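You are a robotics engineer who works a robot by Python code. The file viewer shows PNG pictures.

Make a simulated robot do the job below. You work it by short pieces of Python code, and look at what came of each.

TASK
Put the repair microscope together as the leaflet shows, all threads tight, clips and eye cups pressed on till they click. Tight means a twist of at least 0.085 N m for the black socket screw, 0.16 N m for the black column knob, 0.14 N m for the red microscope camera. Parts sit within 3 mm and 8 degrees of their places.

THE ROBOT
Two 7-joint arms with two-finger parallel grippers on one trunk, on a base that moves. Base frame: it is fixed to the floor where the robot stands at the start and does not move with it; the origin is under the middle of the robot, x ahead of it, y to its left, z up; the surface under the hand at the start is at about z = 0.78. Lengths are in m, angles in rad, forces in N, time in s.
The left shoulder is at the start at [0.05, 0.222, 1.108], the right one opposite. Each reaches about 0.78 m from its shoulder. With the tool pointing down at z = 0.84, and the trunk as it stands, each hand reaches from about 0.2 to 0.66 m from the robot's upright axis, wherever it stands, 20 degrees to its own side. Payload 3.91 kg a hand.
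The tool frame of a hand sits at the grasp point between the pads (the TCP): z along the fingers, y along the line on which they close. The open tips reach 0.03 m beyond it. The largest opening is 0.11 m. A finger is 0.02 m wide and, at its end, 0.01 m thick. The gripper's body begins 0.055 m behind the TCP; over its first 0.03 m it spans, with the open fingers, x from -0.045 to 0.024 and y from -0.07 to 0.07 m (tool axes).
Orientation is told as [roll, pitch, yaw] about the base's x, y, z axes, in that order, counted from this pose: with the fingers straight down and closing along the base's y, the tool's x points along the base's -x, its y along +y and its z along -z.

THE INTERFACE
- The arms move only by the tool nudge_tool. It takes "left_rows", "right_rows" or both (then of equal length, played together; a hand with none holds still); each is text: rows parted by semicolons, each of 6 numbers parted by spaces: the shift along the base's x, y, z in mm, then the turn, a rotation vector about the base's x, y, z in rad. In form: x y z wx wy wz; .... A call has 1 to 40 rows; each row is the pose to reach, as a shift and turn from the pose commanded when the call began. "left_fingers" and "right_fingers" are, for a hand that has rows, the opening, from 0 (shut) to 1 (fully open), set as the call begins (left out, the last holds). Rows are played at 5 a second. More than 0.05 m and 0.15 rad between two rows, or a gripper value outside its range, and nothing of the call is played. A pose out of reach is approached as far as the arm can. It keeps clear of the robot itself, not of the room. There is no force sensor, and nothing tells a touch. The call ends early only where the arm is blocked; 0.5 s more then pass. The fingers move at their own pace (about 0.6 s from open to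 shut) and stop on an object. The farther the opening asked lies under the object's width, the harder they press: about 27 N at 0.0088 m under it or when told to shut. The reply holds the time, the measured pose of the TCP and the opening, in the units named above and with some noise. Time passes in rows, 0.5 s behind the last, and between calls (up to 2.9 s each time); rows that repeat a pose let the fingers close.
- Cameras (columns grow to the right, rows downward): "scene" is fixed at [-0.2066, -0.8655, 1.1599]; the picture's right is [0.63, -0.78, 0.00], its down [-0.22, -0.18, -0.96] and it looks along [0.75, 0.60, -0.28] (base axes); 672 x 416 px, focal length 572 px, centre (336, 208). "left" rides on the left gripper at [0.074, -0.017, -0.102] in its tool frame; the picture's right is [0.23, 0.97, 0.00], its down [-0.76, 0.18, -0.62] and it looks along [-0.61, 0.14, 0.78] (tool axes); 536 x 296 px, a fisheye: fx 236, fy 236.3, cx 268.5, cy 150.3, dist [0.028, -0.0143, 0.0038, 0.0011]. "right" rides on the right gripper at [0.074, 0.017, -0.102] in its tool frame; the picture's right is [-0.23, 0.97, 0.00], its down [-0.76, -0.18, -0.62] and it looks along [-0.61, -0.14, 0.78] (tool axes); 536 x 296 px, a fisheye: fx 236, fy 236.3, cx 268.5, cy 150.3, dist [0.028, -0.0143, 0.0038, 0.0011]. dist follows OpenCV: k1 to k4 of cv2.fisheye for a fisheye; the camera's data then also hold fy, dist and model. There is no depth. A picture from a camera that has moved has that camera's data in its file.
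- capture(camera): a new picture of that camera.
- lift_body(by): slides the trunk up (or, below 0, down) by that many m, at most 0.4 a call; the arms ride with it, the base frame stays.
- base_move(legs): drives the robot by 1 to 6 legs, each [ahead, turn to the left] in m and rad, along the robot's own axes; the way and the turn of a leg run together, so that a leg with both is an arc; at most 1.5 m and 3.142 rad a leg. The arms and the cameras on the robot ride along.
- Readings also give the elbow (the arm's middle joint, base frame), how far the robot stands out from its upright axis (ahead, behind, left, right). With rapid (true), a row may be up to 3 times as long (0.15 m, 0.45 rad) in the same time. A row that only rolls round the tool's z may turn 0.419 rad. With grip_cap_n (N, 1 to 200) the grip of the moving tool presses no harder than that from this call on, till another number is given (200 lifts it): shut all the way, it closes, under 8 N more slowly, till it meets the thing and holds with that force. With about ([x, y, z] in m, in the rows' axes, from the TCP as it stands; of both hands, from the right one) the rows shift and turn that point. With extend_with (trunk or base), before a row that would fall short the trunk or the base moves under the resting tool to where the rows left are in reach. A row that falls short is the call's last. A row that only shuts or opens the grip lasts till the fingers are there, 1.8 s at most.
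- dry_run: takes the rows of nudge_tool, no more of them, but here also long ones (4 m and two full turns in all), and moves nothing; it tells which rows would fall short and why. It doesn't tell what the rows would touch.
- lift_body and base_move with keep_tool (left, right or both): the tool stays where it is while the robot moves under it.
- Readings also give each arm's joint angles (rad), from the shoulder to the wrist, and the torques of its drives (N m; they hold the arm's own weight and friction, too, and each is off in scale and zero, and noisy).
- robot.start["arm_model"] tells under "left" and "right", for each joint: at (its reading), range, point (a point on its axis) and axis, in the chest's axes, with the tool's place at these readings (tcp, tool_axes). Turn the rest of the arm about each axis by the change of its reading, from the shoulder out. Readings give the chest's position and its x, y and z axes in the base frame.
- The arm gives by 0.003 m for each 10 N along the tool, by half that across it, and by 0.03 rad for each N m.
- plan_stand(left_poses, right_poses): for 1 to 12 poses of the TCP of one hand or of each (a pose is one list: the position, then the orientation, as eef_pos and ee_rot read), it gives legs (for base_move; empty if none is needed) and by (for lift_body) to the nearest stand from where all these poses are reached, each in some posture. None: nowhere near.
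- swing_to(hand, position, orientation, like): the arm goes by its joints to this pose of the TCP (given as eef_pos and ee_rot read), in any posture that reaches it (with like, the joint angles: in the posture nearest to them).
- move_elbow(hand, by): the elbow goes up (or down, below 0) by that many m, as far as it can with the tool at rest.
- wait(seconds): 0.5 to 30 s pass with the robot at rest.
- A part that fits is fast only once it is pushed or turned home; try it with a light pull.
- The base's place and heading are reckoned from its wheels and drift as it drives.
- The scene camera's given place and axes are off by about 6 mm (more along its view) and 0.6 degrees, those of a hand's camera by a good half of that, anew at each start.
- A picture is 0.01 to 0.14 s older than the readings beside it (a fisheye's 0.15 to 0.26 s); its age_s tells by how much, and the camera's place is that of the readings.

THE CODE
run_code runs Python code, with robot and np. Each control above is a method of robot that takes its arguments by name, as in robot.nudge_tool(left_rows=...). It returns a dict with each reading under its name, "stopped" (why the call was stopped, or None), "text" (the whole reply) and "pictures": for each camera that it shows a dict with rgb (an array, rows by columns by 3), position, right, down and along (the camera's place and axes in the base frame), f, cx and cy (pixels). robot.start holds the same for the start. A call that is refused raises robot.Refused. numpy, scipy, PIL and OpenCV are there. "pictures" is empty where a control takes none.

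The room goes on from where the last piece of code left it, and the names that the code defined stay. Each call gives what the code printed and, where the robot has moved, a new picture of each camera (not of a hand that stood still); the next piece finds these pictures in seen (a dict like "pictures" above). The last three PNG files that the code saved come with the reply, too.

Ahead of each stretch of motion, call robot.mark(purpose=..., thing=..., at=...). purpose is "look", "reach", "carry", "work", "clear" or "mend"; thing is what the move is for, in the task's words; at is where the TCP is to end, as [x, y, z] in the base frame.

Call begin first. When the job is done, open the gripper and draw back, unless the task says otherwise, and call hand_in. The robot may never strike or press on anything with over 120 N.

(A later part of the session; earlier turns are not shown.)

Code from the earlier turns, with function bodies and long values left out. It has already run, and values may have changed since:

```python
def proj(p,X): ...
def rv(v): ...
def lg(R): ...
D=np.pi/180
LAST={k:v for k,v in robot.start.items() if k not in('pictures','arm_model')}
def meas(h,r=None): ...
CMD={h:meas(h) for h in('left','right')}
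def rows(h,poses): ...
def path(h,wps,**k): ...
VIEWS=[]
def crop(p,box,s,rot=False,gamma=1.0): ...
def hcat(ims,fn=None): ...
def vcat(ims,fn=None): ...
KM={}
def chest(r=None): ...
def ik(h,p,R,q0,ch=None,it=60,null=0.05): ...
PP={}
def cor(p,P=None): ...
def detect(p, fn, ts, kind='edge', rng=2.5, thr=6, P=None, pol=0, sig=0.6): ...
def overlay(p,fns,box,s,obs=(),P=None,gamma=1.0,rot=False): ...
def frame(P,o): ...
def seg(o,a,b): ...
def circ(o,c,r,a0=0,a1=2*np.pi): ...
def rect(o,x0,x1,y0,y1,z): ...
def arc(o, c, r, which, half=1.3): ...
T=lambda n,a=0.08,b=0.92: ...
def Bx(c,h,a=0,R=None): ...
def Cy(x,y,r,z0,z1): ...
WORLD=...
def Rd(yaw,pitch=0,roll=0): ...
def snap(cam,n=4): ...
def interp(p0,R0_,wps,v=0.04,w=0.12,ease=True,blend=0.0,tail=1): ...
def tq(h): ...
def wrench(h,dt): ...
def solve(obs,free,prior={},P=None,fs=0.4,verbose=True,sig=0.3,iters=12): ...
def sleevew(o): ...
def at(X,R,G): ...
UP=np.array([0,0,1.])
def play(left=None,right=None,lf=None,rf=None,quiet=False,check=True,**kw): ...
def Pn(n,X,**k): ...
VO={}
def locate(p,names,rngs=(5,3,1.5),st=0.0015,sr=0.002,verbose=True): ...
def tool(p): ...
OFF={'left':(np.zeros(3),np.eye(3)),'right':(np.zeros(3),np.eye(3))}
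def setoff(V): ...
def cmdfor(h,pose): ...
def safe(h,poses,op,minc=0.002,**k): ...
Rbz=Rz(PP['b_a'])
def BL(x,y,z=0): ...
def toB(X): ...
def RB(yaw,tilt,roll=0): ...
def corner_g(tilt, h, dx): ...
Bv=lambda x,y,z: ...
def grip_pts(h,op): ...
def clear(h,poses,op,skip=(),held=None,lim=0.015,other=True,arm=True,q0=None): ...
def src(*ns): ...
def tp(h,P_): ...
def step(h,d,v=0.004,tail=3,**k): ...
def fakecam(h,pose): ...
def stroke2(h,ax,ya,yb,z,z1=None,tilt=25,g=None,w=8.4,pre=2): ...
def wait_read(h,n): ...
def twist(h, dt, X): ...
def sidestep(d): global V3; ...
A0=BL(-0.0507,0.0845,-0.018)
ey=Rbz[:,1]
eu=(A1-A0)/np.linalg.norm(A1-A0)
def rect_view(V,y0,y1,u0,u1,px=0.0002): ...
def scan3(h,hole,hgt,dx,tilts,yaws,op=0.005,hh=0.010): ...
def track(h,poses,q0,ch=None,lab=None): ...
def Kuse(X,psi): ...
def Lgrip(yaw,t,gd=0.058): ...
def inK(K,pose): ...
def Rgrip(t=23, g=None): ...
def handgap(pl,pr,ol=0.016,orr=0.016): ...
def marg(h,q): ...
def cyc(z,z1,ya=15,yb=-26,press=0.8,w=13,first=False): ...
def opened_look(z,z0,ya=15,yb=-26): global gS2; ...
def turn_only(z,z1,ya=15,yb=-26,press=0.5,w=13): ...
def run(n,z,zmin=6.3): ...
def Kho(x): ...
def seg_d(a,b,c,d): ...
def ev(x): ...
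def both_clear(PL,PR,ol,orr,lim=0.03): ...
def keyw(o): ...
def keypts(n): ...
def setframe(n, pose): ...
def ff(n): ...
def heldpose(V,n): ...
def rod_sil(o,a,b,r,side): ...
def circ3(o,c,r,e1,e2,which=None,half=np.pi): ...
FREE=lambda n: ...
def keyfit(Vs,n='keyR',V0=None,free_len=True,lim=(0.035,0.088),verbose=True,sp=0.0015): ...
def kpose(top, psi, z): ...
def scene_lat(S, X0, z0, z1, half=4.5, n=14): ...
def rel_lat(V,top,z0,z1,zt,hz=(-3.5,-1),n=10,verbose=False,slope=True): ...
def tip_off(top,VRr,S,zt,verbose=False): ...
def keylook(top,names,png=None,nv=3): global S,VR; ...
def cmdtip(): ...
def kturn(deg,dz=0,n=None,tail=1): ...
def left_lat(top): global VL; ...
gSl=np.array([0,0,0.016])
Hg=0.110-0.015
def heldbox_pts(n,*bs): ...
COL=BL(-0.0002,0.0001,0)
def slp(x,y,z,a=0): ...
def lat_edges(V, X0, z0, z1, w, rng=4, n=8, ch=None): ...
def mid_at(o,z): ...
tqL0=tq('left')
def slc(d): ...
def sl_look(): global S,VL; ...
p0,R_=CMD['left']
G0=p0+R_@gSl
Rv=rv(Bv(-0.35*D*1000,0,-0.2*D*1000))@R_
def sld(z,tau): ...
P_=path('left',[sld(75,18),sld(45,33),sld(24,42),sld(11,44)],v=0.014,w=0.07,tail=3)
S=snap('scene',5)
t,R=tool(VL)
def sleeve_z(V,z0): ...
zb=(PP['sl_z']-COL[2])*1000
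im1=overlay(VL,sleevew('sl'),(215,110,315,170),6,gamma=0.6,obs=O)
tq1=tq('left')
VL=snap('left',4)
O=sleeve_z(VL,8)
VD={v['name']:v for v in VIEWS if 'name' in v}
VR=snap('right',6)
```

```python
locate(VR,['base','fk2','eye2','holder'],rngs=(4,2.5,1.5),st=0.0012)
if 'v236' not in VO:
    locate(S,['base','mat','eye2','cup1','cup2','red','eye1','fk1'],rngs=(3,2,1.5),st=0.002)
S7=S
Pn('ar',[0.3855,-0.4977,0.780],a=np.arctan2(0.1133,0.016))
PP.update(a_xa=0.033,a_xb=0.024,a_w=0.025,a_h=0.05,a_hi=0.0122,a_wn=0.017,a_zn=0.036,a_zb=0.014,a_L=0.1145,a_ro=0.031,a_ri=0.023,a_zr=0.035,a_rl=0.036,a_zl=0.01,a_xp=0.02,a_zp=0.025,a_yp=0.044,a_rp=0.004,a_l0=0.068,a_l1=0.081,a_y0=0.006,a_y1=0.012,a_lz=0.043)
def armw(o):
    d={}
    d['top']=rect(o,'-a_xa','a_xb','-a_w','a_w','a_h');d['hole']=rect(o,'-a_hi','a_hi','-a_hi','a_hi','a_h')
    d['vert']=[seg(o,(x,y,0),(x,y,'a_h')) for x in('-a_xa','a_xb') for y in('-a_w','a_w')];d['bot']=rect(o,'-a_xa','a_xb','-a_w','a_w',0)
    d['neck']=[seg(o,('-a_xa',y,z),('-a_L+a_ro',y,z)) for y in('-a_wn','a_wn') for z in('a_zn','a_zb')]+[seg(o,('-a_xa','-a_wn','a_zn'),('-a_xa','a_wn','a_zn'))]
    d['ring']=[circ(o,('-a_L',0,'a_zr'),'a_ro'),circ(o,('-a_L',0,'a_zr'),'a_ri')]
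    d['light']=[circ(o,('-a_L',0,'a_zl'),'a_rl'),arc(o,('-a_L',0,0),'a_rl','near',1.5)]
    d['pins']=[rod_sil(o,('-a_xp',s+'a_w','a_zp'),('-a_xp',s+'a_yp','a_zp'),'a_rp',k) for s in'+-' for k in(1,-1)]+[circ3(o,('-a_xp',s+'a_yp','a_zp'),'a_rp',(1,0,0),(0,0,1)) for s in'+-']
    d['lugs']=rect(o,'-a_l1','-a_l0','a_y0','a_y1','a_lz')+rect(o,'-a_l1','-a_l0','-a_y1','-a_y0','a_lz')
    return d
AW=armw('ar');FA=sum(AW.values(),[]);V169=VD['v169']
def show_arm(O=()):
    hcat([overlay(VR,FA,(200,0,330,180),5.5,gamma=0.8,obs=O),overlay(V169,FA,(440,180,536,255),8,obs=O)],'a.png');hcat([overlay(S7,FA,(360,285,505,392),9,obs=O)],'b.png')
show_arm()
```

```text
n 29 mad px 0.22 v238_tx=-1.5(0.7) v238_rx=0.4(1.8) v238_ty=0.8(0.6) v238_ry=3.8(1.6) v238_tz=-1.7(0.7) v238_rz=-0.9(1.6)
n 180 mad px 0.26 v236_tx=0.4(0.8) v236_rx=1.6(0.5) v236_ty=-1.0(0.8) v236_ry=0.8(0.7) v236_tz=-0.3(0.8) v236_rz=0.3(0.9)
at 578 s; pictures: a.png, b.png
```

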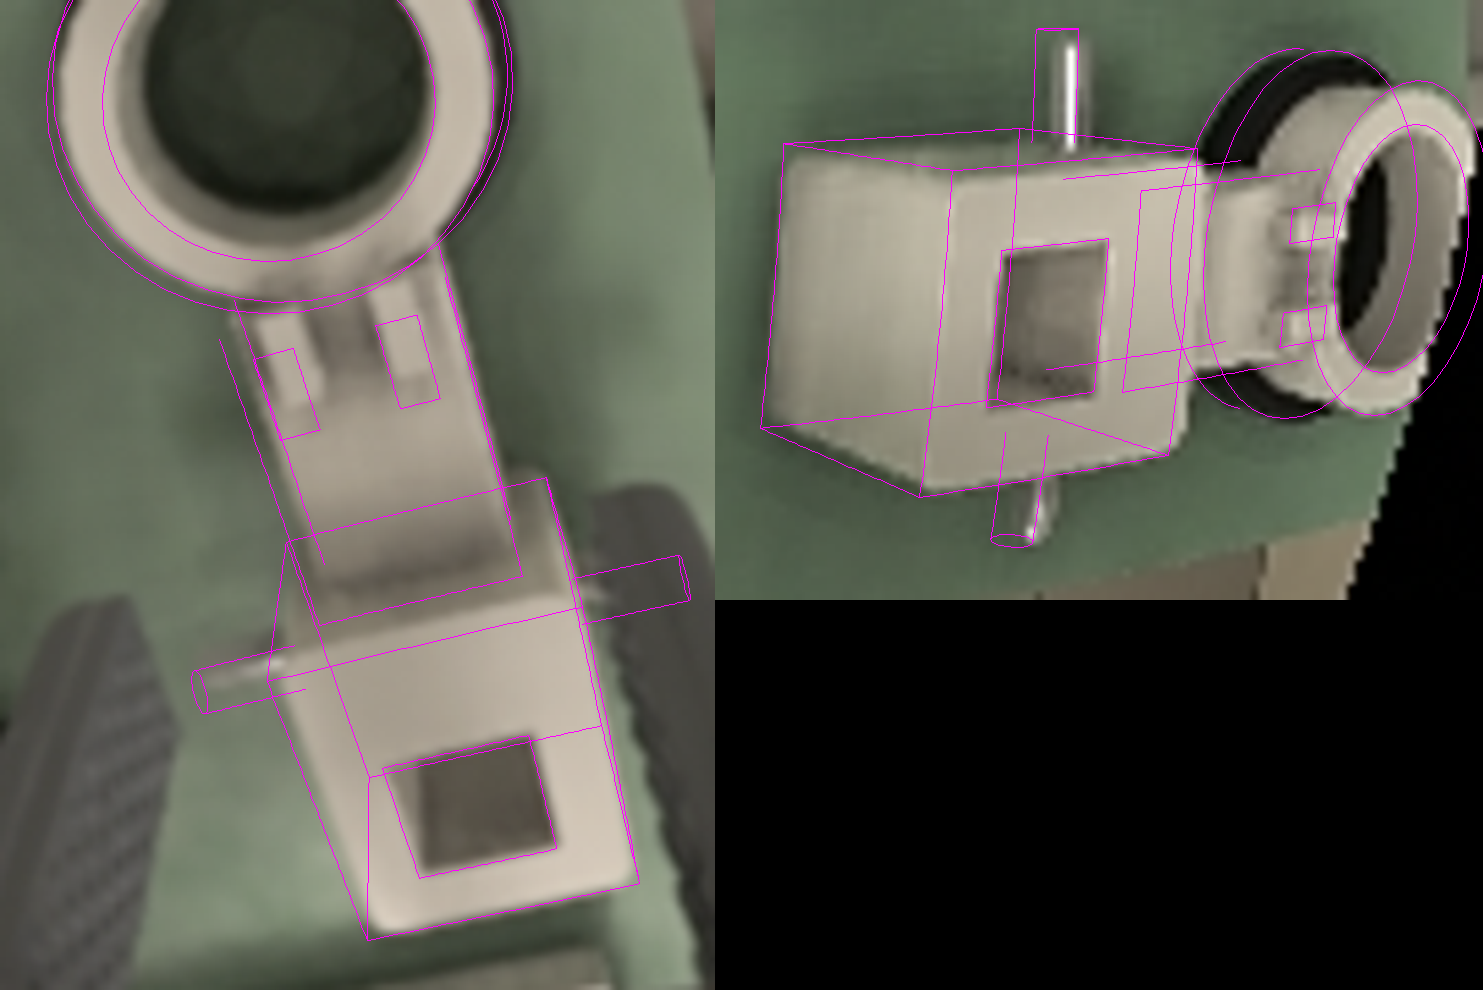

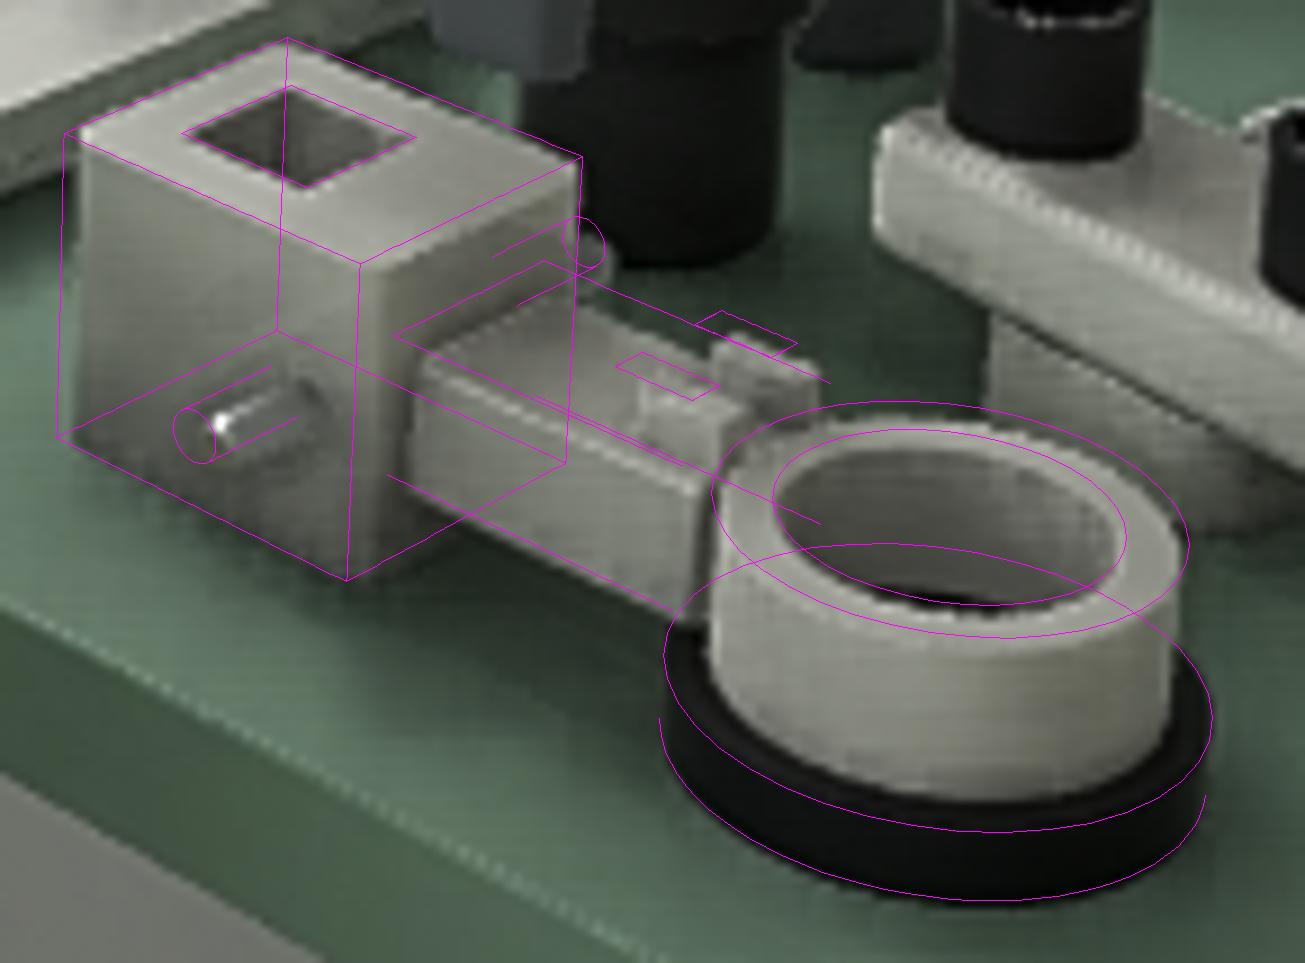

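```python
PP.update(a_xa=0.0345,a_xb=0.023,a_w=0.0238,a_zn=0.0335,a_zb=0.0135,a_wn=0.016,a_zr=0.033,a_ro=0.030,a_ri=0.0222,a_xp=0.023,a_zp=0.024,a_yp=0.042,a_rp=0.0035,a_l0=0.0725,a_l1=0.0845,a_lz=0.0405,a_L=0.115)
o='ar'
def arm_obs(rng,VR=VR,VLq=V169,Sq=S7):
    AW=armw('ar');O=[];e=lambda V,f,n,a=0.15,b=0.85,thr=3:O.append(detect(V,f,T(n,a,b),'edge',rng,thr))
    for V in(VR,VLq,Sq):
        for f in AW['hole']:e(V,f,6,thr=5)
    # block's top outline where it stands against the table
    for V,ids in((VR,(0,1,2)),(VLq,(2,3)),(Sq,(0,1))):
        for i in ids:
            if V is VLq and i==3:continue
            e(V,AW['top'][i],8,thr=5)
    e(VR,AW['top'][3],8,thr=3)
    e(VR,circ(o,('-a_L',0,'a_zr'),'a_ro',-1.6,-0.6),8,0,1);e(VR,circ(o,('-a_L',0,'a_zr'),'a_ro',0.7,1.7),8,0,1);e(VR,circ(o,('-a_L',0,'a_zr'),'a_ri',-1.7,1.7),18,0,1)
    e(Sq,circ(o,('-a_L',0,'a_zr'),'a_ri'),30,0,1);e(Sq,arc(o,('-a_L',0,'a_zr'),'a_ro','far',1.1),14,0.05,0.6);e(Sq,arc(o,('-a_L',0,'a_zr'),'a_ro','near',1.2),14,0,1)
    e(Sq,arc(o,('-a_L',0,0),'a_rl','near',1.3),16,0,1);e(Sq,arc(o,('-a_L',0,'a_zl'),'a_ro','near',1.2),12,0,1)
    e(VLq,circ(o,('-a_L',0,'a_zr'),'a_ri',-1.8,1.8),14,0,1)
    e(VR,AW['neck'][0],8,0.2,0.8);e(VR,AW['neck'][2],8,0.2,0.8);e(Sq,AW['neck'][0],8,0.15,0.8);e(Sq,AW['neck'][3],8,0.15,0.8)
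    return O
for rng in(2.5,1.5,1.2):
    O=arm_obs(rng)
    solve(O,['ar_x','ar_y','ar_a','a_xa','a_xb','a_w','a_h','a_hi','a_wn','a_zn','a_zb','a_L','a_ro','a_ri','a_zr','a_rl','a_zl'],{'a_zb':(0.0135,0.002),'a_zn':(0.0335,0.002),'a_xa':(0.0345,0.002)},verbose=rng<1.3)
print((PP['ar_a']-PP['b_a'])/D,toB(frame(PP,'ar')[0]))
show_arm(O)
```

```text
n 291 mad px 0.15 ar_x=384.6(0.1) ar_y=-497.8(0.1) ar_a=1428.5(0.6) a_xa=36.2(0.1) a_xb=24.3(0.2) a_w=23.9(0.1) a_h=49.8(0.1) a_hi=12.1(0.1) a_wn=16.4(0.1) a_zn=32.6(0.2) a_zb=12.9(0.2) a_L=114.9(0.1) a_ro=30.2(0.1) a_ri=22.1(0.1) a_zr=33.5(0.1) a_rl=36.1(0.1) a_zl=11.7(0.1)
90.30385014618642 [-0.1809 -0.1634 -0.0175]
at 578 s; pictures: a.png, b.png
```

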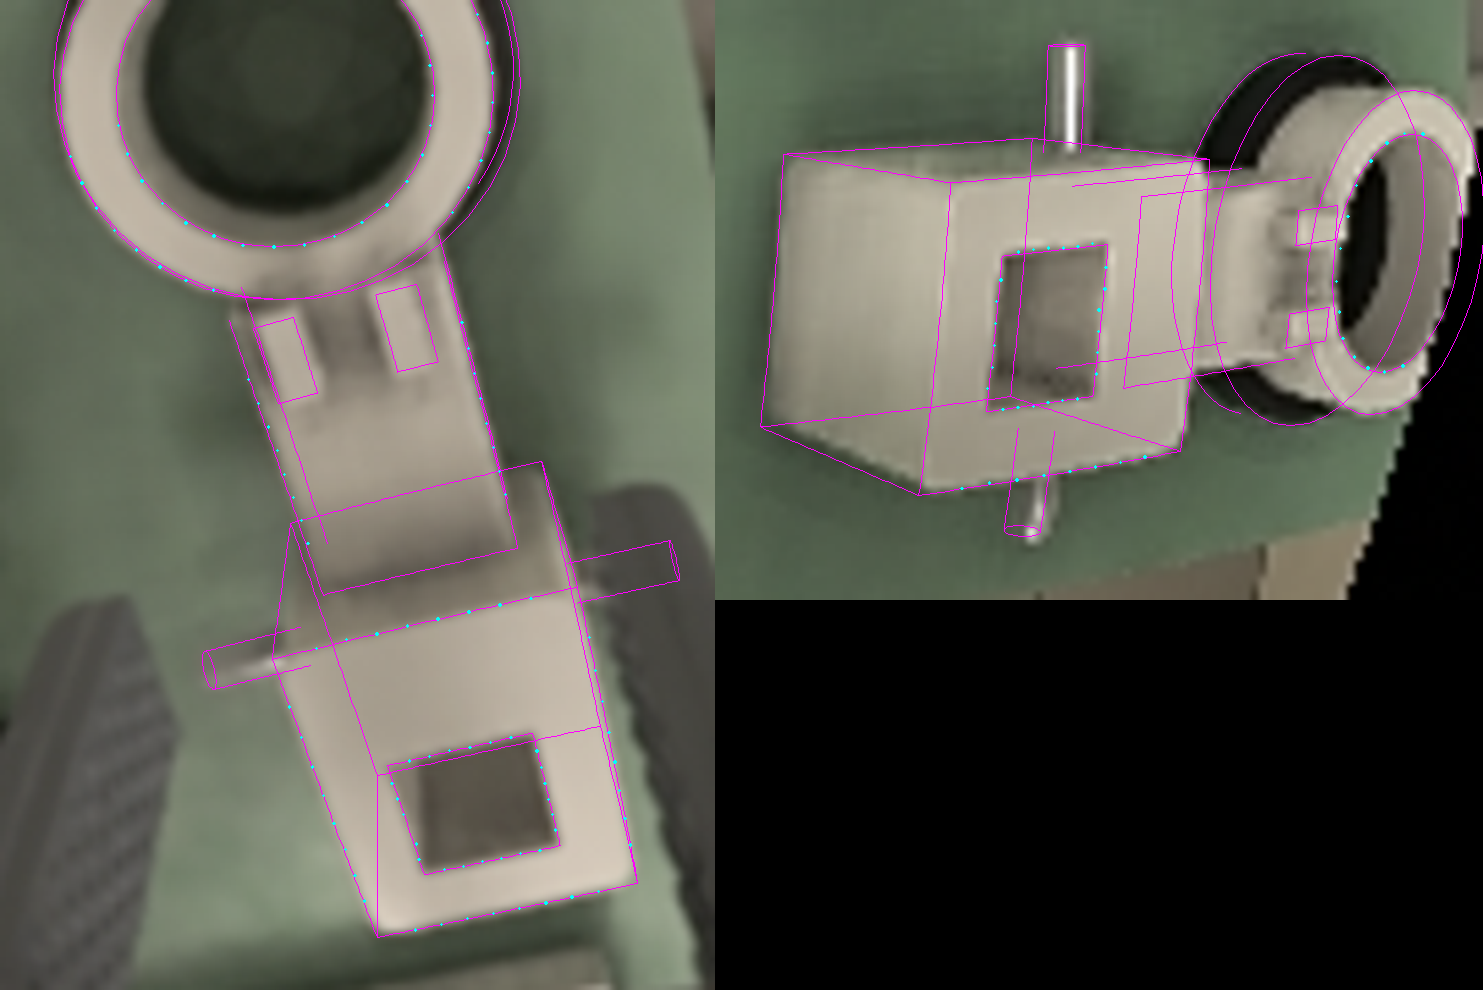

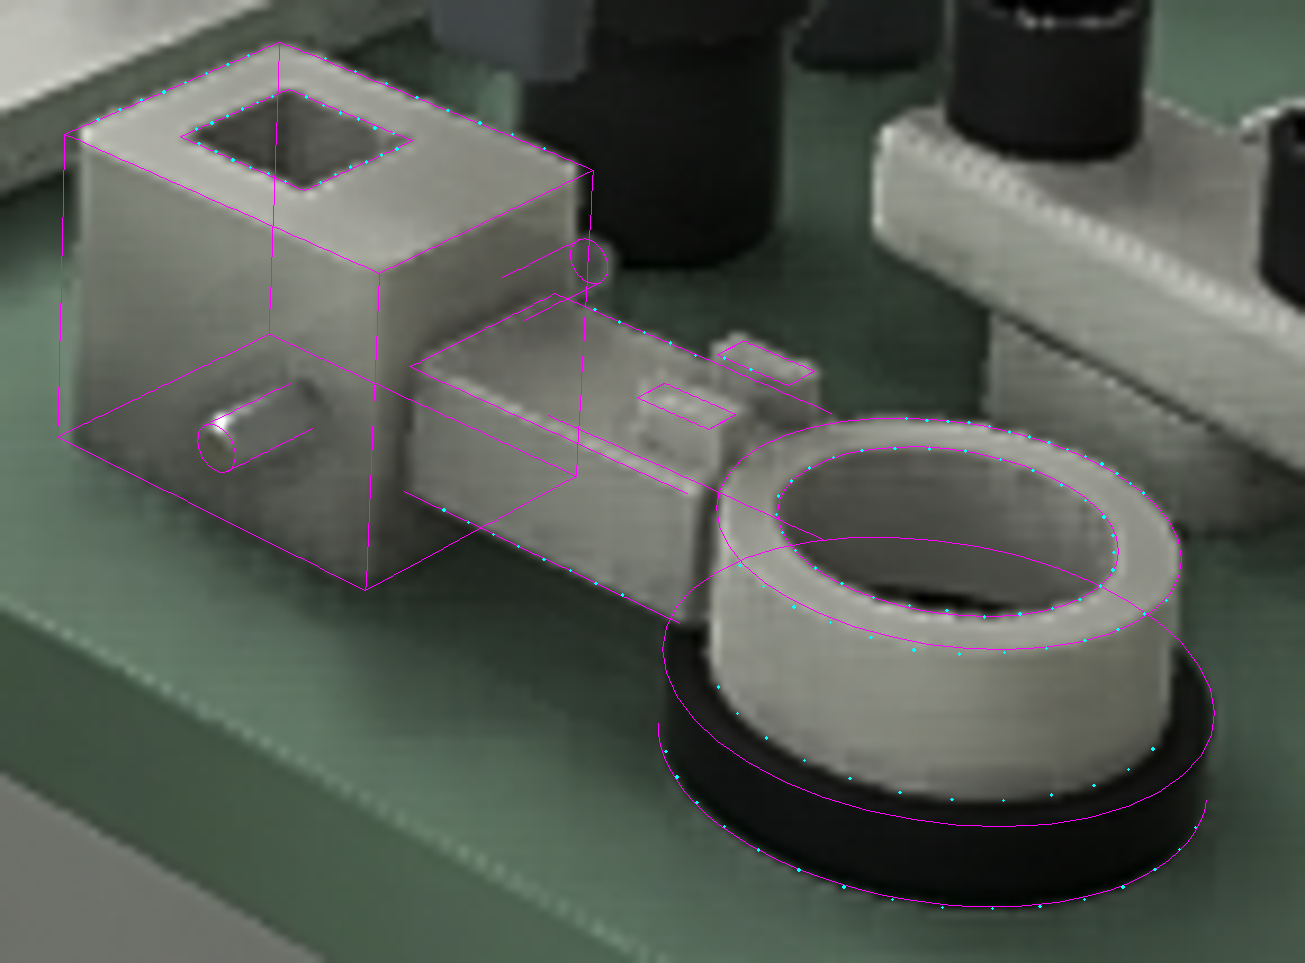

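```python
S=snap('scene');VL=snap('left');VR2=snap('right')
crop(S,(0,0,672,416),2).save('a.png');crop(VL,(0,0,536,296),2.4).save('b.png');crop(VR2,(0,0,536,296),2.4).save('c.png')
```

```text
v240 left exact [ 0.5786 -0.3604  0.9166] rpy [ -0.08 -44.18  -8.28] err mm [1.78 1.84 4.71] deg [-0.1  -0.11  0.61] open 0.0357
v241 right exact [ 0.3783 -0.5596  0.9032] rpy [-0.12 -0.23 79.78] err mm [-0.08 -0.51  0.73] deg [ 0.21 -0.16  0.24] open 0.0505
at 578 s; pictures: a.png, b.png, c.png
```

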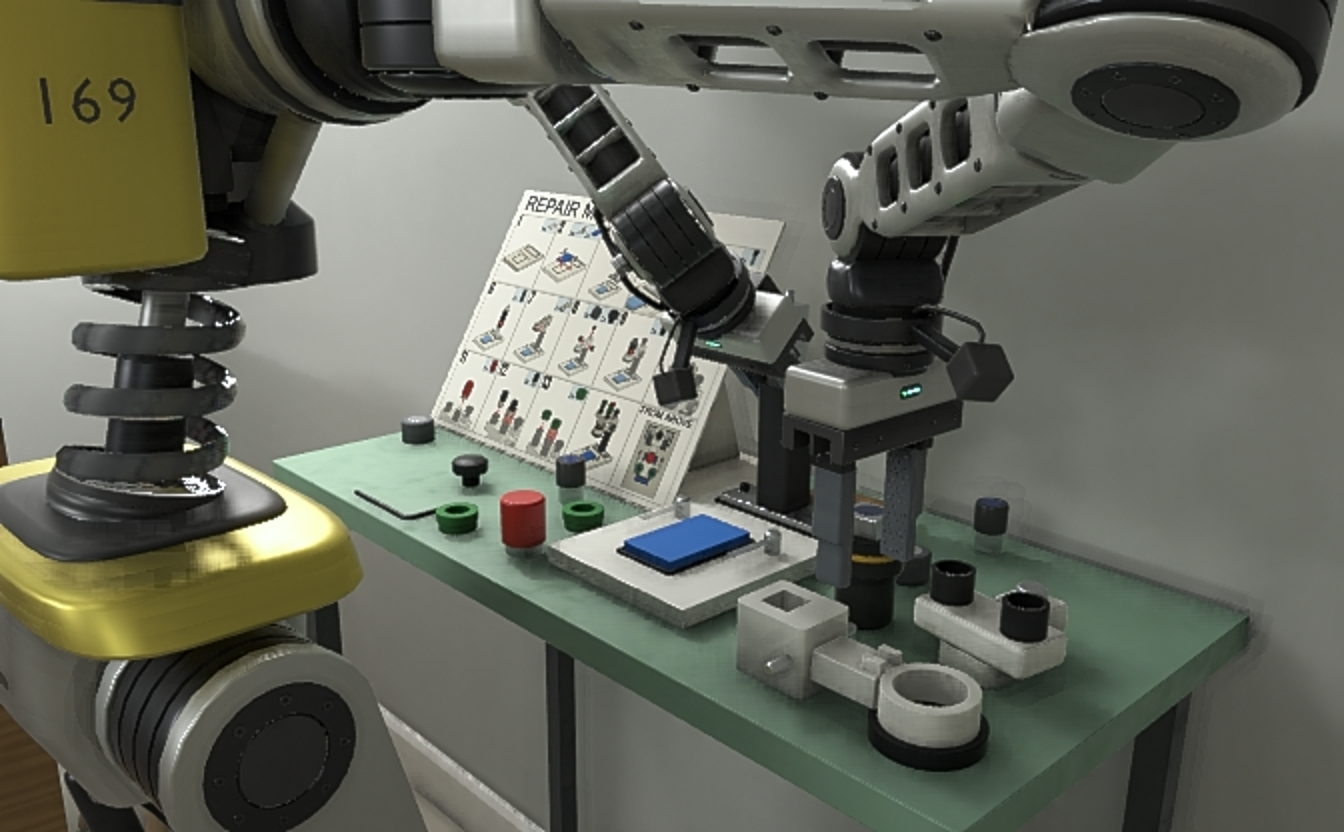

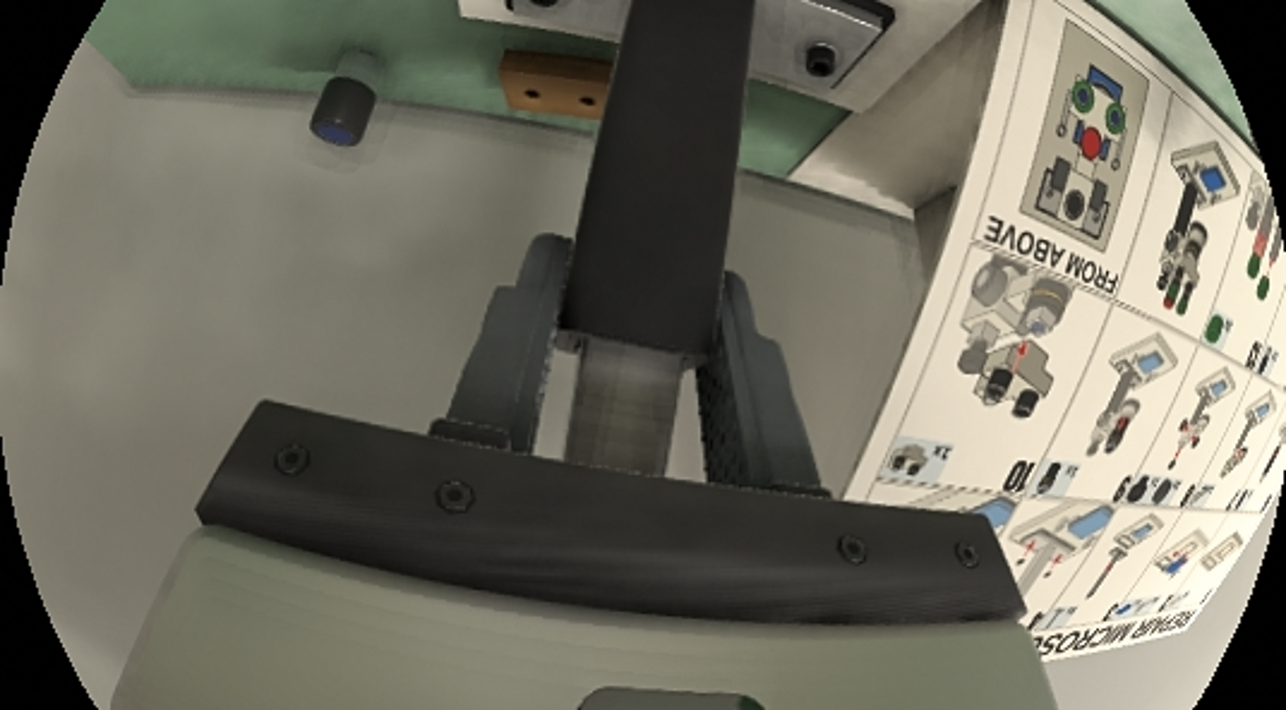

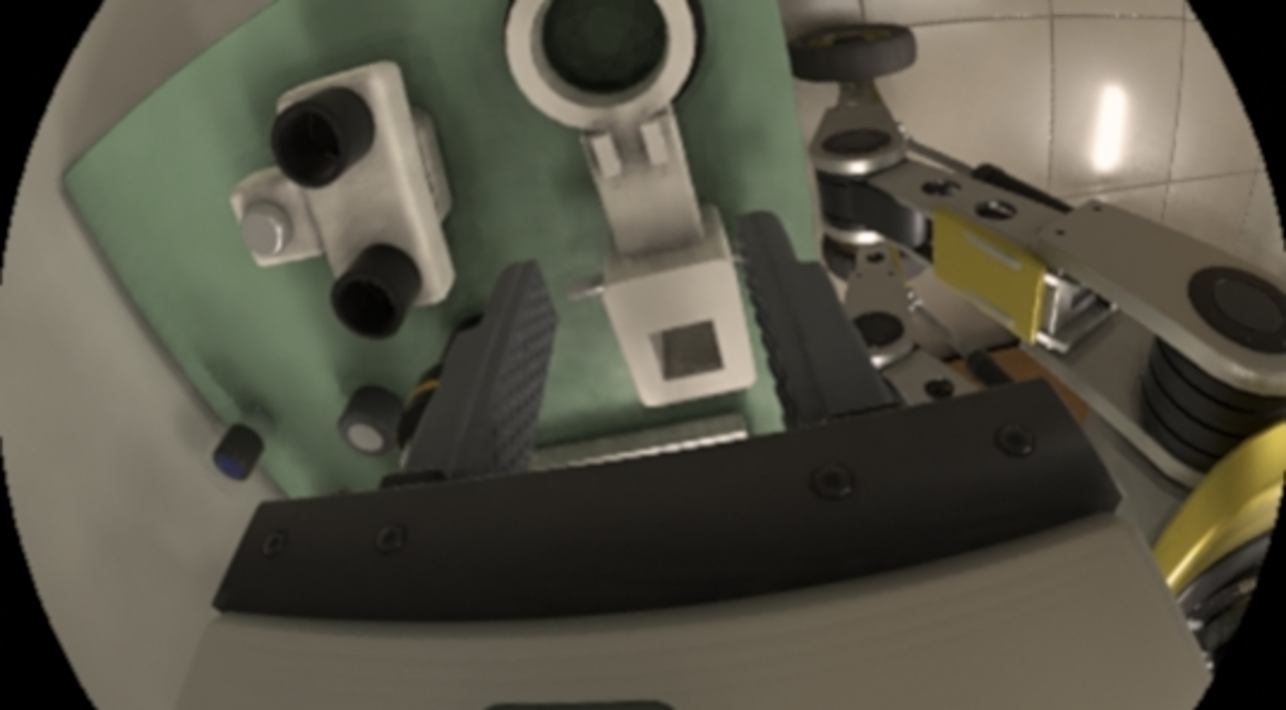

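```python
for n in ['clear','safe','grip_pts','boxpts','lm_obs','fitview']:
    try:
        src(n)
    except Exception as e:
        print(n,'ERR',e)
print(KM['left']['lo'],KM['left']['hi'],KM['right']['lo'],KM['right']['hi'])
print(chest())
print([k for k in VD])
```

```text
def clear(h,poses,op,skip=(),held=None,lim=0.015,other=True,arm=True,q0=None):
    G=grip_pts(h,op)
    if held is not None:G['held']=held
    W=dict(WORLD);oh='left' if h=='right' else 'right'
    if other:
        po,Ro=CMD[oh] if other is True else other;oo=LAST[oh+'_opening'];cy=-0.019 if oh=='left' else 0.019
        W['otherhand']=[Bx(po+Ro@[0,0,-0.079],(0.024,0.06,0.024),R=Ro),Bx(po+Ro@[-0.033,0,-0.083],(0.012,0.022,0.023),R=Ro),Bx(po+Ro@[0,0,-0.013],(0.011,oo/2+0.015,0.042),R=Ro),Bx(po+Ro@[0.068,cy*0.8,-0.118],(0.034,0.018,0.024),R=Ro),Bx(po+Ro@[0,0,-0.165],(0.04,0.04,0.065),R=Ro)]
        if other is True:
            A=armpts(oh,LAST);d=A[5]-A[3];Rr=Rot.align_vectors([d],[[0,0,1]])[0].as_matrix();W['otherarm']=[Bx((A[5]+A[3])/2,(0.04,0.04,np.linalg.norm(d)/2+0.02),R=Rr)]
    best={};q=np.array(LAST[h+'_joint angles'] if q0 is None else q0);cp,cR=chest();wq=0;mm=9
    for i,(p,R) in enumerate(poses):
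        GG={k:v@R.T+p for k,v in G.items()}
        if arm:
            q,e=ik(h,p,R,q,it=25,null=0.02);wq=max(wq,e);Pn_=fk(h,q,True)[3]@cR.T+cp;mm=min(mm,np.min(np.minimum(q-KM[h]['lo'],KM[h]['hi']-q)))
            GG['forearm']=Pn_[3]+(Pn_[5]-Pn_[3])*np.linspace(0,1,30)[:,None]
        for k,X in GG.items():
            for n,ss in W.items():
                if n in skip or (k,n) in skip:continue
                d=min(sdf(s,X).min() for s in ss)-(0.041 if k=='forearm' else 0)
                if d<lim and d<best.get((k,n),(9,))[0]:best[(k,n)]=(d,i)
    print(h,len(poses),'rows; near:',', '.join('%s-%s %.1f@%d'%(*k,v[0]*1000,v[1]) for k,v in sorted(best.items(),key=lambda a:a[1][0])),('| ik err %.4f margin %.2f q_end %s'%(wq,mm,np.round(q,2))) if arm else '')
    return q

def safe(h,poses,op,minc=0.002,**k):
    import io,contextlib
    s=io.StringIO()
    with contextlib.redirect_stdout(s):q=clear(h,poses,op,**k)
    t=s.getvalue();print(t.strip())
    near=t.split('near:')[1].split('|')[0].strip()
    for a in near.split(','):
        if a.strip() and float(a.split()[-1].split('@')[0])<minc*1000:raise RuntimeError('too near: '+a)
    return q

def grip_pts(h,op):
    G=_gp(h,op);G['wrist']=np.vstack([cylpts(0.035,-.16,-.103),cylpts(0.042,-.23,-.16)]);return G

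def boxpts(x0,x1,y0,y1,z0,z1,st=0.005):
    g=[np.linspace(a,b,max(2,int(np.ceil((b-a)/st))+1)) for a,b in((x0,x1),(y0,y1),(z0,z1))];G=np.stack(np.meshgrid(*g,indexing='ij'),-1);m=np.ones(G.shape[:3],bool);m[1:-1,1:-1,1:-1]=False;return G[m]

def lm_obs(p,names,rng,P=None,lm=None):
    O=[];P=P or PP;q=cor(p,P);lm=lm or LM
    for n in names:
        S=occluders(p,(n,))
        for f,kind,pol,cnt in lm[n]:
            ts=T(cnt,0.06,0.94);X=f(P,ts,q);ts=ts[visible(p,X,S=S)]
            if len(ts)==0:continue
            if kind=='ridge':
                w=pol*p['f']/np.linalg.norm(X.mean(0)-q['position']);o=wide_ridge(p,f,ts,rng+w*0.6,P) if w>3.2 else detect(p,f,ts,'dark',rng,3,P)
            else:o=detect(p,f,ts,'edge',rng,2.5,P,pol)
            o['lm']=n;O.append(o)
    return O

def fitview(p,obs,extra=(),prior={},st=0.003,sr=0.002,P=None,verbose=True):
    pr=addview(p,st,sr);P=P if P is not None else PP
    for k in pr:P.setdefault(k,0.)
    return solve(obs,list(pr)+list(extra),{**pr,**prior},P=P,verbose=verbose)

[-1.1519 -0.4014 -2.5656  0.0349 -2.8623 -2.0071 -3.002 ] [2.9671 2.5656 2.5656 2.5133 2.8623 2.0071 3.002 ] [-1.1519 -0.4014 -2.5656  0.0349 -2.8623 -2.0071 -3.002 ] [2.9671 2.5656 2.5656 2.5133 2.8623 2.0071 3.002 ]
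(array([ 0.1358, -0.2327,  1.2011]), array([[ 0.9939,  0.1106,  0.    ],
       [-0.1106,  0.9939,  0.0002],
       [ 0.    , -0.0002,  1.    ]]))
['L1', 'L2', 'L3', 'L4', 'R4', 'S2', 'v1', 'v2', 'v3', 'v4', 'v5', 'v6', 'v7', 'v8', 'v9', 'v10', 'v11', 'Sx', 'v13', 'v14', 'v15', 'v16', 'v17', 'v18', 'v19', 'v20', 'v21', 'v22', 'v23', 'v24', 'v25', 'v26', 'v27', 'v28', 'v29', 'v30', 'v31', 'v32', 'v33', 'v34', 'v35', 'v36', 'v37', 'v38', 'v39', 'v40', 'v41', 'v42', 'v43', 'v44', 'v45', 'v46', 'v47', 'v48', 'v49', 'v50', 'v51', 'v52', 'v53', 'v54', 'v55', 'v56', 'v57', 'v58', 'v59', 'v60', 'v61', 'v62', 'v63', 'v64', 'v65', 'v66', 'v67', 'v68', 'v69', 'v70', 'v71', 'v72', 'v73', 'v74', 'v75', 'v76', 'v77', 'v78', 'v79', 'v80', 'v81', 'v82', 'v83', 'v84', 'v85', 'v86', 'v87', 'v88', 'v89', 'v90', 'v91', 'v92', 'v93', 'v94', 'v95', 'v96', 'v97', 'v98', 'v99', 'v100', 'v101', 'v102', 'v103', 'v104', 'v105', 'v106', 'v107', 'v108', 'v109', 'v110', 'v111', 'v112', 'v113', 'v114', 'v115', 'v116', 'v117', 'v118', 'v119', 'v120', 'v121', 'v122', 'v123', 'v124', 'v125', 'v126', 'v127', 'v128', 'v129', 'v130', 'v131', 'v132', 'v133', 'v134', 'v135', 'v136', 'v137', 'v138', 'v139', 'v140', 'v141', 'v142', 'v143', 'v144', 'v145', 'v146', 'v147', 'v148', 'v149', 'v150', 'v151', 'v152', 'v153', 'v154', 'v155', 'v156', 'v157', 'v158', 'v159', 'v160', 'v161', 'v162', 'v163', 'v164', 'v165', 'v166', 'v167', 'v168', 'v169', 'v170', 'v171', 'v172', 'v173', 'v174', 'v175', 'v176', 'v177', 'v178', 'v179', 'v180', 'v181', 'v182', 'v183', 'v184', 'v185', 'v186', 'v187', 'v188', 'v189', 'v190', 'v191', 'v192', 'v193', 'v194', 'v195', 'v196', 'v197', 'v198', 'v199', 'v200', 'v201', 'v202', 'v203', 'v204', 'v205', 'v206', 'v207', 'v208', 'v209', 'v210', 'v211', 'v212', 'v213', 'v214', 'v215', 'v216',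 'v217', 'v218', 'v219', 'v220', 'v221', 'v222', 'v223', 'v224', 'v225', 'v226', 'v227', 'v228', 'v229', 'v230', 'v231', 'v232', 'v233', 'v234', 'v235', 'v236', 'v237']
at 578 s; pictures: none, as the robot has not moved
```

```python
print(toB(A0),ey@Rbz,eu@Rbz)
# rank stored left views by resolution on the leaflet's panels
def best_views(y,u,n=5):
    X=A0+y*ey+u*eu;o=[]
    for V in VIEWS:
        if V['cam']!='left':continue
        try:q=cor(V)
        except Exception:continue
        uv=proj(q,np.array([X,X+0.01*ey,X+0.01*eu]));c=(X-q['position'])@q['along']
        if c<=0 or not(40<uv[0,0]<496 and 25<uv[0,1]<170):continue
        a=np.abs(np.cross(uv[1]-uv[0],uv[2]-uv[0]));o.append((round(float(a)**.5,1),V['name'],np.round(uv[0])))
    return sorted(o,key=lambda a:-a[0])[:n]
ims=[rect_view(VL,-0.05,0.25,-0.05,0.33,0.0004)];ims[0].save('a.png')
```

```text
[-0.0507  0.0845 -0.018 ] [0. 1. 0.] [ 0.4795 -0.0052  0.8775]
at 578 s; pictures: a.png
```

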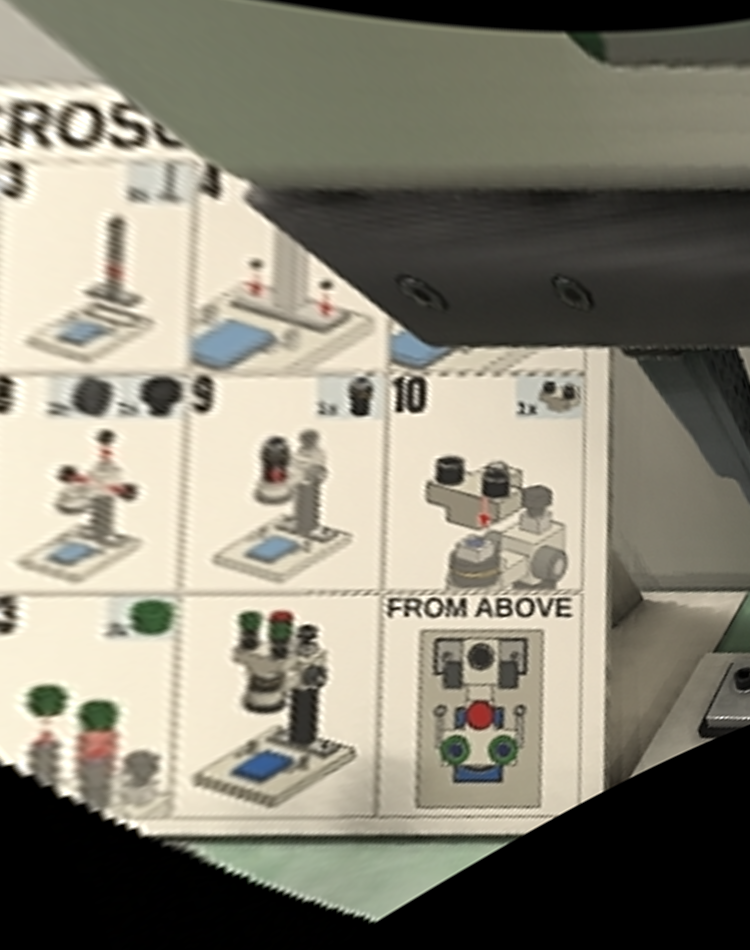

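```python
def kR(k,u,t):
    k=np.array(k,float);u=np.array(u,float);s,c=np.sin(t*D),np.cos(t*D);z=-c*k+s*u;x=-c*u-s*k;return Rbz@np.c_[x,np.cross(z,x),z]
print(np.round(kR((0,0,1),(1,0,0),35)-RB(0,35),3))
ZB=0.1185
pinL=BL(-0.0235,0.024,ZB+0.024);pinR=BL(-0.0235,-0.024,ZB+0.024)
fk1=np.array([0.559,0.092,0.78]);fk2=np.array([0.5724,-0.4931,0.78]);print(toB(fk1),toB(fk2))
ql=np.array(LAST['left_joint angles']);qr=np.array(LAST['right_joint angles']);print(np.round(ql,2))
W0=dict(WORLD)
ARMW=[Bx(BL(-0.006,0,ZB+0.025),(0.0303,0.024,0.025),PP['b_a']),Bx(BL(-0.061,0,ZB+0.0228),(0.026,0.0164,0.01),PP['b_a']),Bx(BL(-0.0785,0,ZB+0.036),(0.006,0.012,0.0045),PP['b_a']),Cy(*BL(-0.115,0)[:2],0.0302,BL(0,0,ZB)[2],BL(0,0,ZB+0.0335)[2]),Cy(*BL(-0.115,0)[:2],0.0361,BL(0,0,ZB)[2],BL(0,0,ZB+0.0117)[2])]
WORLD['arm']=ARMW
for t in(20,35):
  for yaw in(0,30):
    for ph in(20,45,70):
        g=corner_g(t,0.009,0.0)*[0,0,1]
        pk=at(fk1+UP*0.012,RB(yaw,t),(0,0,0.017));u=(np.cos(ph*D),0,-np.sin(ph*D));pl=at(pinL+Bv(0,14,0),kR((0,1,0),u,t),(0,0,0.017))
        P1=interp(*CMD['left'],[(CMD['left'][0]-CMD['left'][1][:,2]*0.08,CMD['left'][1]),(pk[0]+UP*0.08,pk[1]),pk],v=0.05,w=0.15)
        q=ql.copy()
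        for p_,R_ in P1:q,e=ik('left',p_,R_,q,it=25,null=0.02)
        print('t',t,'yaw',yaw,'ph',ph,'q pick',np.round(q,2),round(e,4))
        P2=interp(*pk,[(pk[0]+Bv(-30,0,100),pk[1]),(pl[0]+Bv(-30,60,20),pl[1]),pl],v=0.05,w=0.15)
        clear('left',P2,0.033,q0=q,other=False,skip=('fk1',),lim=0.02)
WORLD.update(W0)
```

```text
[[ 0. -0.  0.]
 [-0. -0.  0.]
 [ 0.  0.  0.]]
[-0.0951  0.4456 -0.0175] [ 0.0042 -0.1312 -0.0175]
[ 1.66 -0.14 -2.15  1.64 -2.34  1.24 -1.04]
t 20 yaw 0 ph 20 q pick [ 0.97  1.35 -1.66  1.91 -2.29  0.73 -2.28] 0.0
left 18 rows; near: finger-arm -1.2@16, finger-sleeve 11.1@16, finger-column 12.4@16, finger-table 19.4@0 | ik err 0.0000 margin 0.32 q_end [ 0.37  0.47 -0.76  1.72 -1.35  0.57 -2.44]
t 20 yaw 0 ph 45 q pick [ 0.97  1.35 -1.66  1.91 -2.29  0.73 -2.28] 0.0
left 18 rows; near: finger-arm -1.2@16, finger-column 10.5@16, finger-sleeve 14.3@16 | ik err 0.0000 margin 0.32 q_end [ 0.67  0.61 -1.1   1.72 -1.23  0.47 -1.93]
t 20 yaw 0 ph 70 q pick [ 0.97  1.35 -1.66  1.91 -2.29  0.73 -2.28] 0.0
left 20 rows; near: finger-arm -1.2@18, finger-column 10.5@18, body-leaflet 13.9@18, finger-table 19.6@0 | ik err 0.0000 margin 0.32 q_end [ 0.81  0.6  -1.18  1.65 -1.14  0.61 -1.52]
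t 20 yaw 30 ph 20 q pick [ 0.97  1.26 -1.65  1.94 -2.42  0.99 -1.64] 0.0
left 18 rows; near: finger-arm -1.2@16, finger-sleeve 11.1@16, finger-column 12.4@16, finger-table 19.2@0 | ik err 0.0000 margin 0.27 q_end [ 0.38  0.47 -0.77  1.72 -1.35  0.57 -2.44]
t 20 yaw 30 ph 45 q pick [ 0.97  1.26 -1.65  1.94 -2.42  0.99 -1.64] 0.0
left 18 rows; near: finger-arm -1.2@16, finger-column 10.5@16, finger-sleeve 14.3@16, finger-table 19.3@0 | ik err 0.0000 margin 0.28 q_end [ 0.67  0.61 -1.09  1.72 -1.24  0.48 -1.92]
t 20 yaw 30 ph 70 q pick [ 0.97  1.26 -1.65  1.94 -2.42  0.99 -1.64] 0.0
left 18 rows; near: finger-arm -1.2@16, finger-column 10.5@16, body-leaflet 13.9@16 | ik err 0.0000 margin 0.28 q_end [ 0.8   0.6  -1.17  1.65 -1.15  0.62 -1.51]
t 35 yaw 0 ph 20 q pick [ 0.46  1.4  -1.27  1.97 -2.84  0.57 -1.88] 0.0092
left 18 rows; near: finger-arm -2.0@16, finger-column 10.2@16, finger-sleeve 11.9@16, finger-table 18.6@0 | ik err 0.0000 margin 0.04 q_end [ 0.29  0.46 -0.78  1.91 -2.19  0.42 -1.7 ]
t 35 yaw 0 ph 45 q pick [ 0.46  1.4  -1.27  1.97 -2.84  0.57 -1.88] 0.0092
left 18 rows; near: finger-arm -2.0@16, finger-column 9.7@16, finger-sleeve 16.4@16, finger-table 19.9@0 | ik err 0.0000 margin 0.04 q_end [ 0.57  0.56 -0.97  1.91 -2.13  0.61 -1.12]
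t 35 yaw 0 ph 70 q pick [ 0.46  1.4  -1.27  1.97 -2.84  0.57 -1.88] 0.0092
left 20 rows; near: finger-arm -2.0@18, finger-column 9.7@18, finger-table 18.8@0 | ik err 0.0000 margin 0.04 q_end [ 0.82  0.57 -1.11  1.79 -1.75  0.76 -0.92]
t 35 yaw 30 ph 20 q pick [ 0.86  1.26 -1.68  2.03 -2.84  1.05 -1.3 ] 0.03
left 18 rows; near: finger-arm -2.0@16, finger-column 10.2@16, finger-sleeve 11.9@16, finger-table 18.4@0 | ik err 0.0150 margin 0.02 q_end [ 0.31  0.48 -0.81  1.91 -2.21  0.4  -1.66]
t 35 yaw 30 ph 45 q pick [ 0.86  1.26 -1.68  2.03 -2.84  1.05 -1.3 ] 0.03
left 18 rows; near: finger-arm -2.0@16, finger-column 9.7@16, finger-sleeve 16.4@16, finger-table 18.5@0 | ik err 0.0149 margin 0.02 q_end [ 0.64  0.6  -1.07  1.91 -2.15  0.54 -1.04]
t 35 yaw 30 ph 70 q pick [ 0.86  1.26 -1.68  2.03 -2.84  1.05 -1.3 ] 0.03
left 18 rows; near: finger-arm -2.0@16, finger-column 9.7@16, finger-table 19.6@0 | ik err 0.0141 margin 0.02 q_end [ 0.91  0.61 -1.24  1.79 -1.7   0.67 -0.9 ]
at 578 s; pictures: none, as the robot has not moved
```

```python
setoff(VR);print(OFF['right'][0]*1000,lg(OFF['right'][1])/D)
tA,RA=frame(PP,'ar');gN=cmdfor('right',(tA+RA@[-0.051,0,0.0385],Rd(PP['ar_a'],0,0)))
PR=path('right',[(gN[0]+UP*0.03,gN[1]),gN],v=0.025,blend=0.01,tail=2)
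p0,R_=CMD['left'];p1=p0+Bv(1.5,1.5,4.3)
hov1=at(fk1+UP*0.075,RB(10,20),(0,0,0.017))
PL=[(p0+Bv(0.7,0.7,2),R_),(p1,R_)]+interp(p1,R_,[(p1-R_[:,2]*0.075,R_),(BL(-0.15,0.22,0.17),RB(5,30)),(hov1[0]+Bv(-15,-20,25),hov1[1]),hov1],v=0.04,w=0.12,blend=0.03,tail=2)
clear('left',tp('left',PL),0.052,lim=0.02,other=False);safe('right',tp('right',PR),0.0505,skip=('arm',),other=False);both_clear(PL,PR,0.052,0.05)
print(len(PL),len(PR))
```

```text
[-1.9304  0.3333 -1.074 ] [0.231  0.0629 0.1901]
left 20 rows; near: finger-sleeve 7.3@2, body-column 9.6@0, finger-column 13.3@2 | ik err 0.0396 margin 0.02 q_end [ 1.07  1.43 -1.59  2.07 -2.23  0.95 -2.13]
right 8 rows; near: finger-table 9.0@5 | ik err 0.0000 margin 0.18 q_end [ 0.87  1.28 -1.57  2.19  0.98 -1.16 -0.5 ]
two arms: hands 123@3, Lhand-Rarm 120@3, Rhand-Larm 131@2, arms 129@2
20 8
at 578 s; pictures: none, as the robot has not moved
```

```python
hov1=at(fk1+UP*0.07,RB(10,20),(0,0,0.017))
PL=[(p0+Bv(0.7,0.7,2),R_),(p1,R_)]+interp(p1,R_,[(p1-R_[:,2]*0.07,R_),(BL(-0.075,0.2,0.125),RB(5,28)),(hov1[0]+Bv(0,-30,15),hov1[1]),hov1],v=0.04,w=0.12,blend=0.03,tail=2)
safe('left',tp('left',PL),0.052,lim=0.02,other=False);both_clear(PL,PR,0.052,0.05)
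print(robot.dry_run(left_rows=rows('left',PL),right_rows=rows('right',PR+[PR[-1]]*(len(PL)-len(PR))))['text'][:400])
```

```text
left 19 rows; near: finger-sleeve 7.3@2, body-column 9.6@0, finger-column 13.3@2 | ik err 0.0000 margin 0.25 q_end [ 1.05  1.43 -1.59  2.06 -2.24  0.94 -2.12]
two arms: hands 126@2, Lhand-Rarm 122@3, Rhand-Larm 131@2, arms 129@2
every row is in reach
at 578 s; pictures: scene
```

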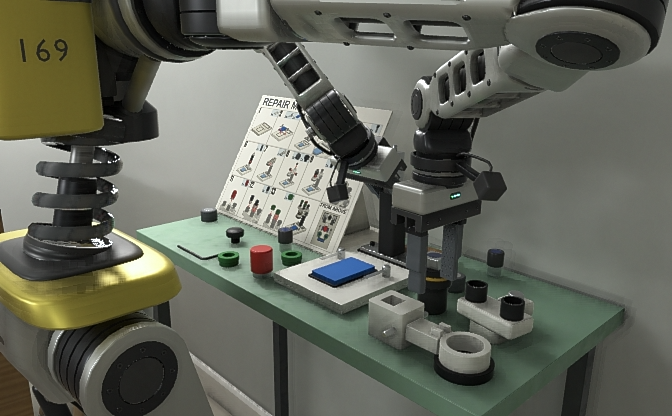

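```python
p0,R_=CMD['left'];p2=p1-R_[:,2]*0.06
robot.mark(purpose='clear',thing='sleeve',at=list(map(float,p2)))
play(left=[(p0+Bv(0.7,0.7,2),R_),(p1,R_)]+interp(p1,R_,[(p2,R_)],v=0.025,tail=0),lf=0.052/0.11)
PL=path('left',[(BL(-0.075,0.2,0.125),RB(5,28)),(hov1[0]+Bv(0,-30,15),hov1[1]),hov1],v=0.042,w=0.12,blend=0.03,tail=2)
safe('left',tp('left',PL),0.052,lim=0.02,other=False)
robot.mark(purpose='reach',thing='white focus arm (right hand); grey focus knob (left hand)',at=list(map(float,gN[0])))
play(left=PL,right=PR)
VL=snap('left');VR2=snap('right');S=snap('scene')
crop(VL,(0,0,536,296),2.4).save('a.png');crop(VR2,(0,0,536,296),2.4).save('b.png');crop(S,(300,150,620,416),3.5).save('c.png')
```

```text
left pos [ 0.5363 -0.3517  0.9609] rpy(deg) [ -0.1 -44.2  -8.7] open 0.0525 err mm [-1.   2.8  1.6] deg [-0.08 -0.1   0.26] q [ 1.76 -0.11 -2.07  1.85 -2.27  1.36 -0.99]
left 15 rows; near: finger-column 14.9@0 | ik err 0.0000 margin 0.26 q_end [ 1.06  1.43 -1.6   2.06 -2.24  0.94 -2.12]
left pos [0.5511 0.0946 0.8648] rpy(deg) [ -0.1 -20.2   1.9] open 0.0525 err mm [-2.1  2.8 -1.2] deg [-0.05 -0.23  0.33] q [ 1.56  1.4  -2.16  2.05 -2.24  0.85 -2.05]
right pos [ 0.3796 -0.5472  0.8209] rpy(deg) [-0.1  0.3 81.5] open 0.0505 err mm [0.3 1.4 1.3] deg [-0.07 -0.01 -0.13] q [ 1.4   1.22 -2.18  2.19  1.   -1.01 -0.38]
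v242 left exact [0.5526 0.0941 0.8658] rpy [ -0.02 -20.19   1.77] err mm [-0.61  2.23 -0.13] deg [-0.01 -0.19  0.22] open 0.0525
v243 right exact [ 0.3784 -0.5483  0.8197] rpy [-0.21  0.22 81.53] err mm [-0.97  0.35  0.11] deg [-0.02 -0.12 -0.13] open 0.0505
at 583 s; pictures: scene, right, left, a.png, b.png, c.png
```

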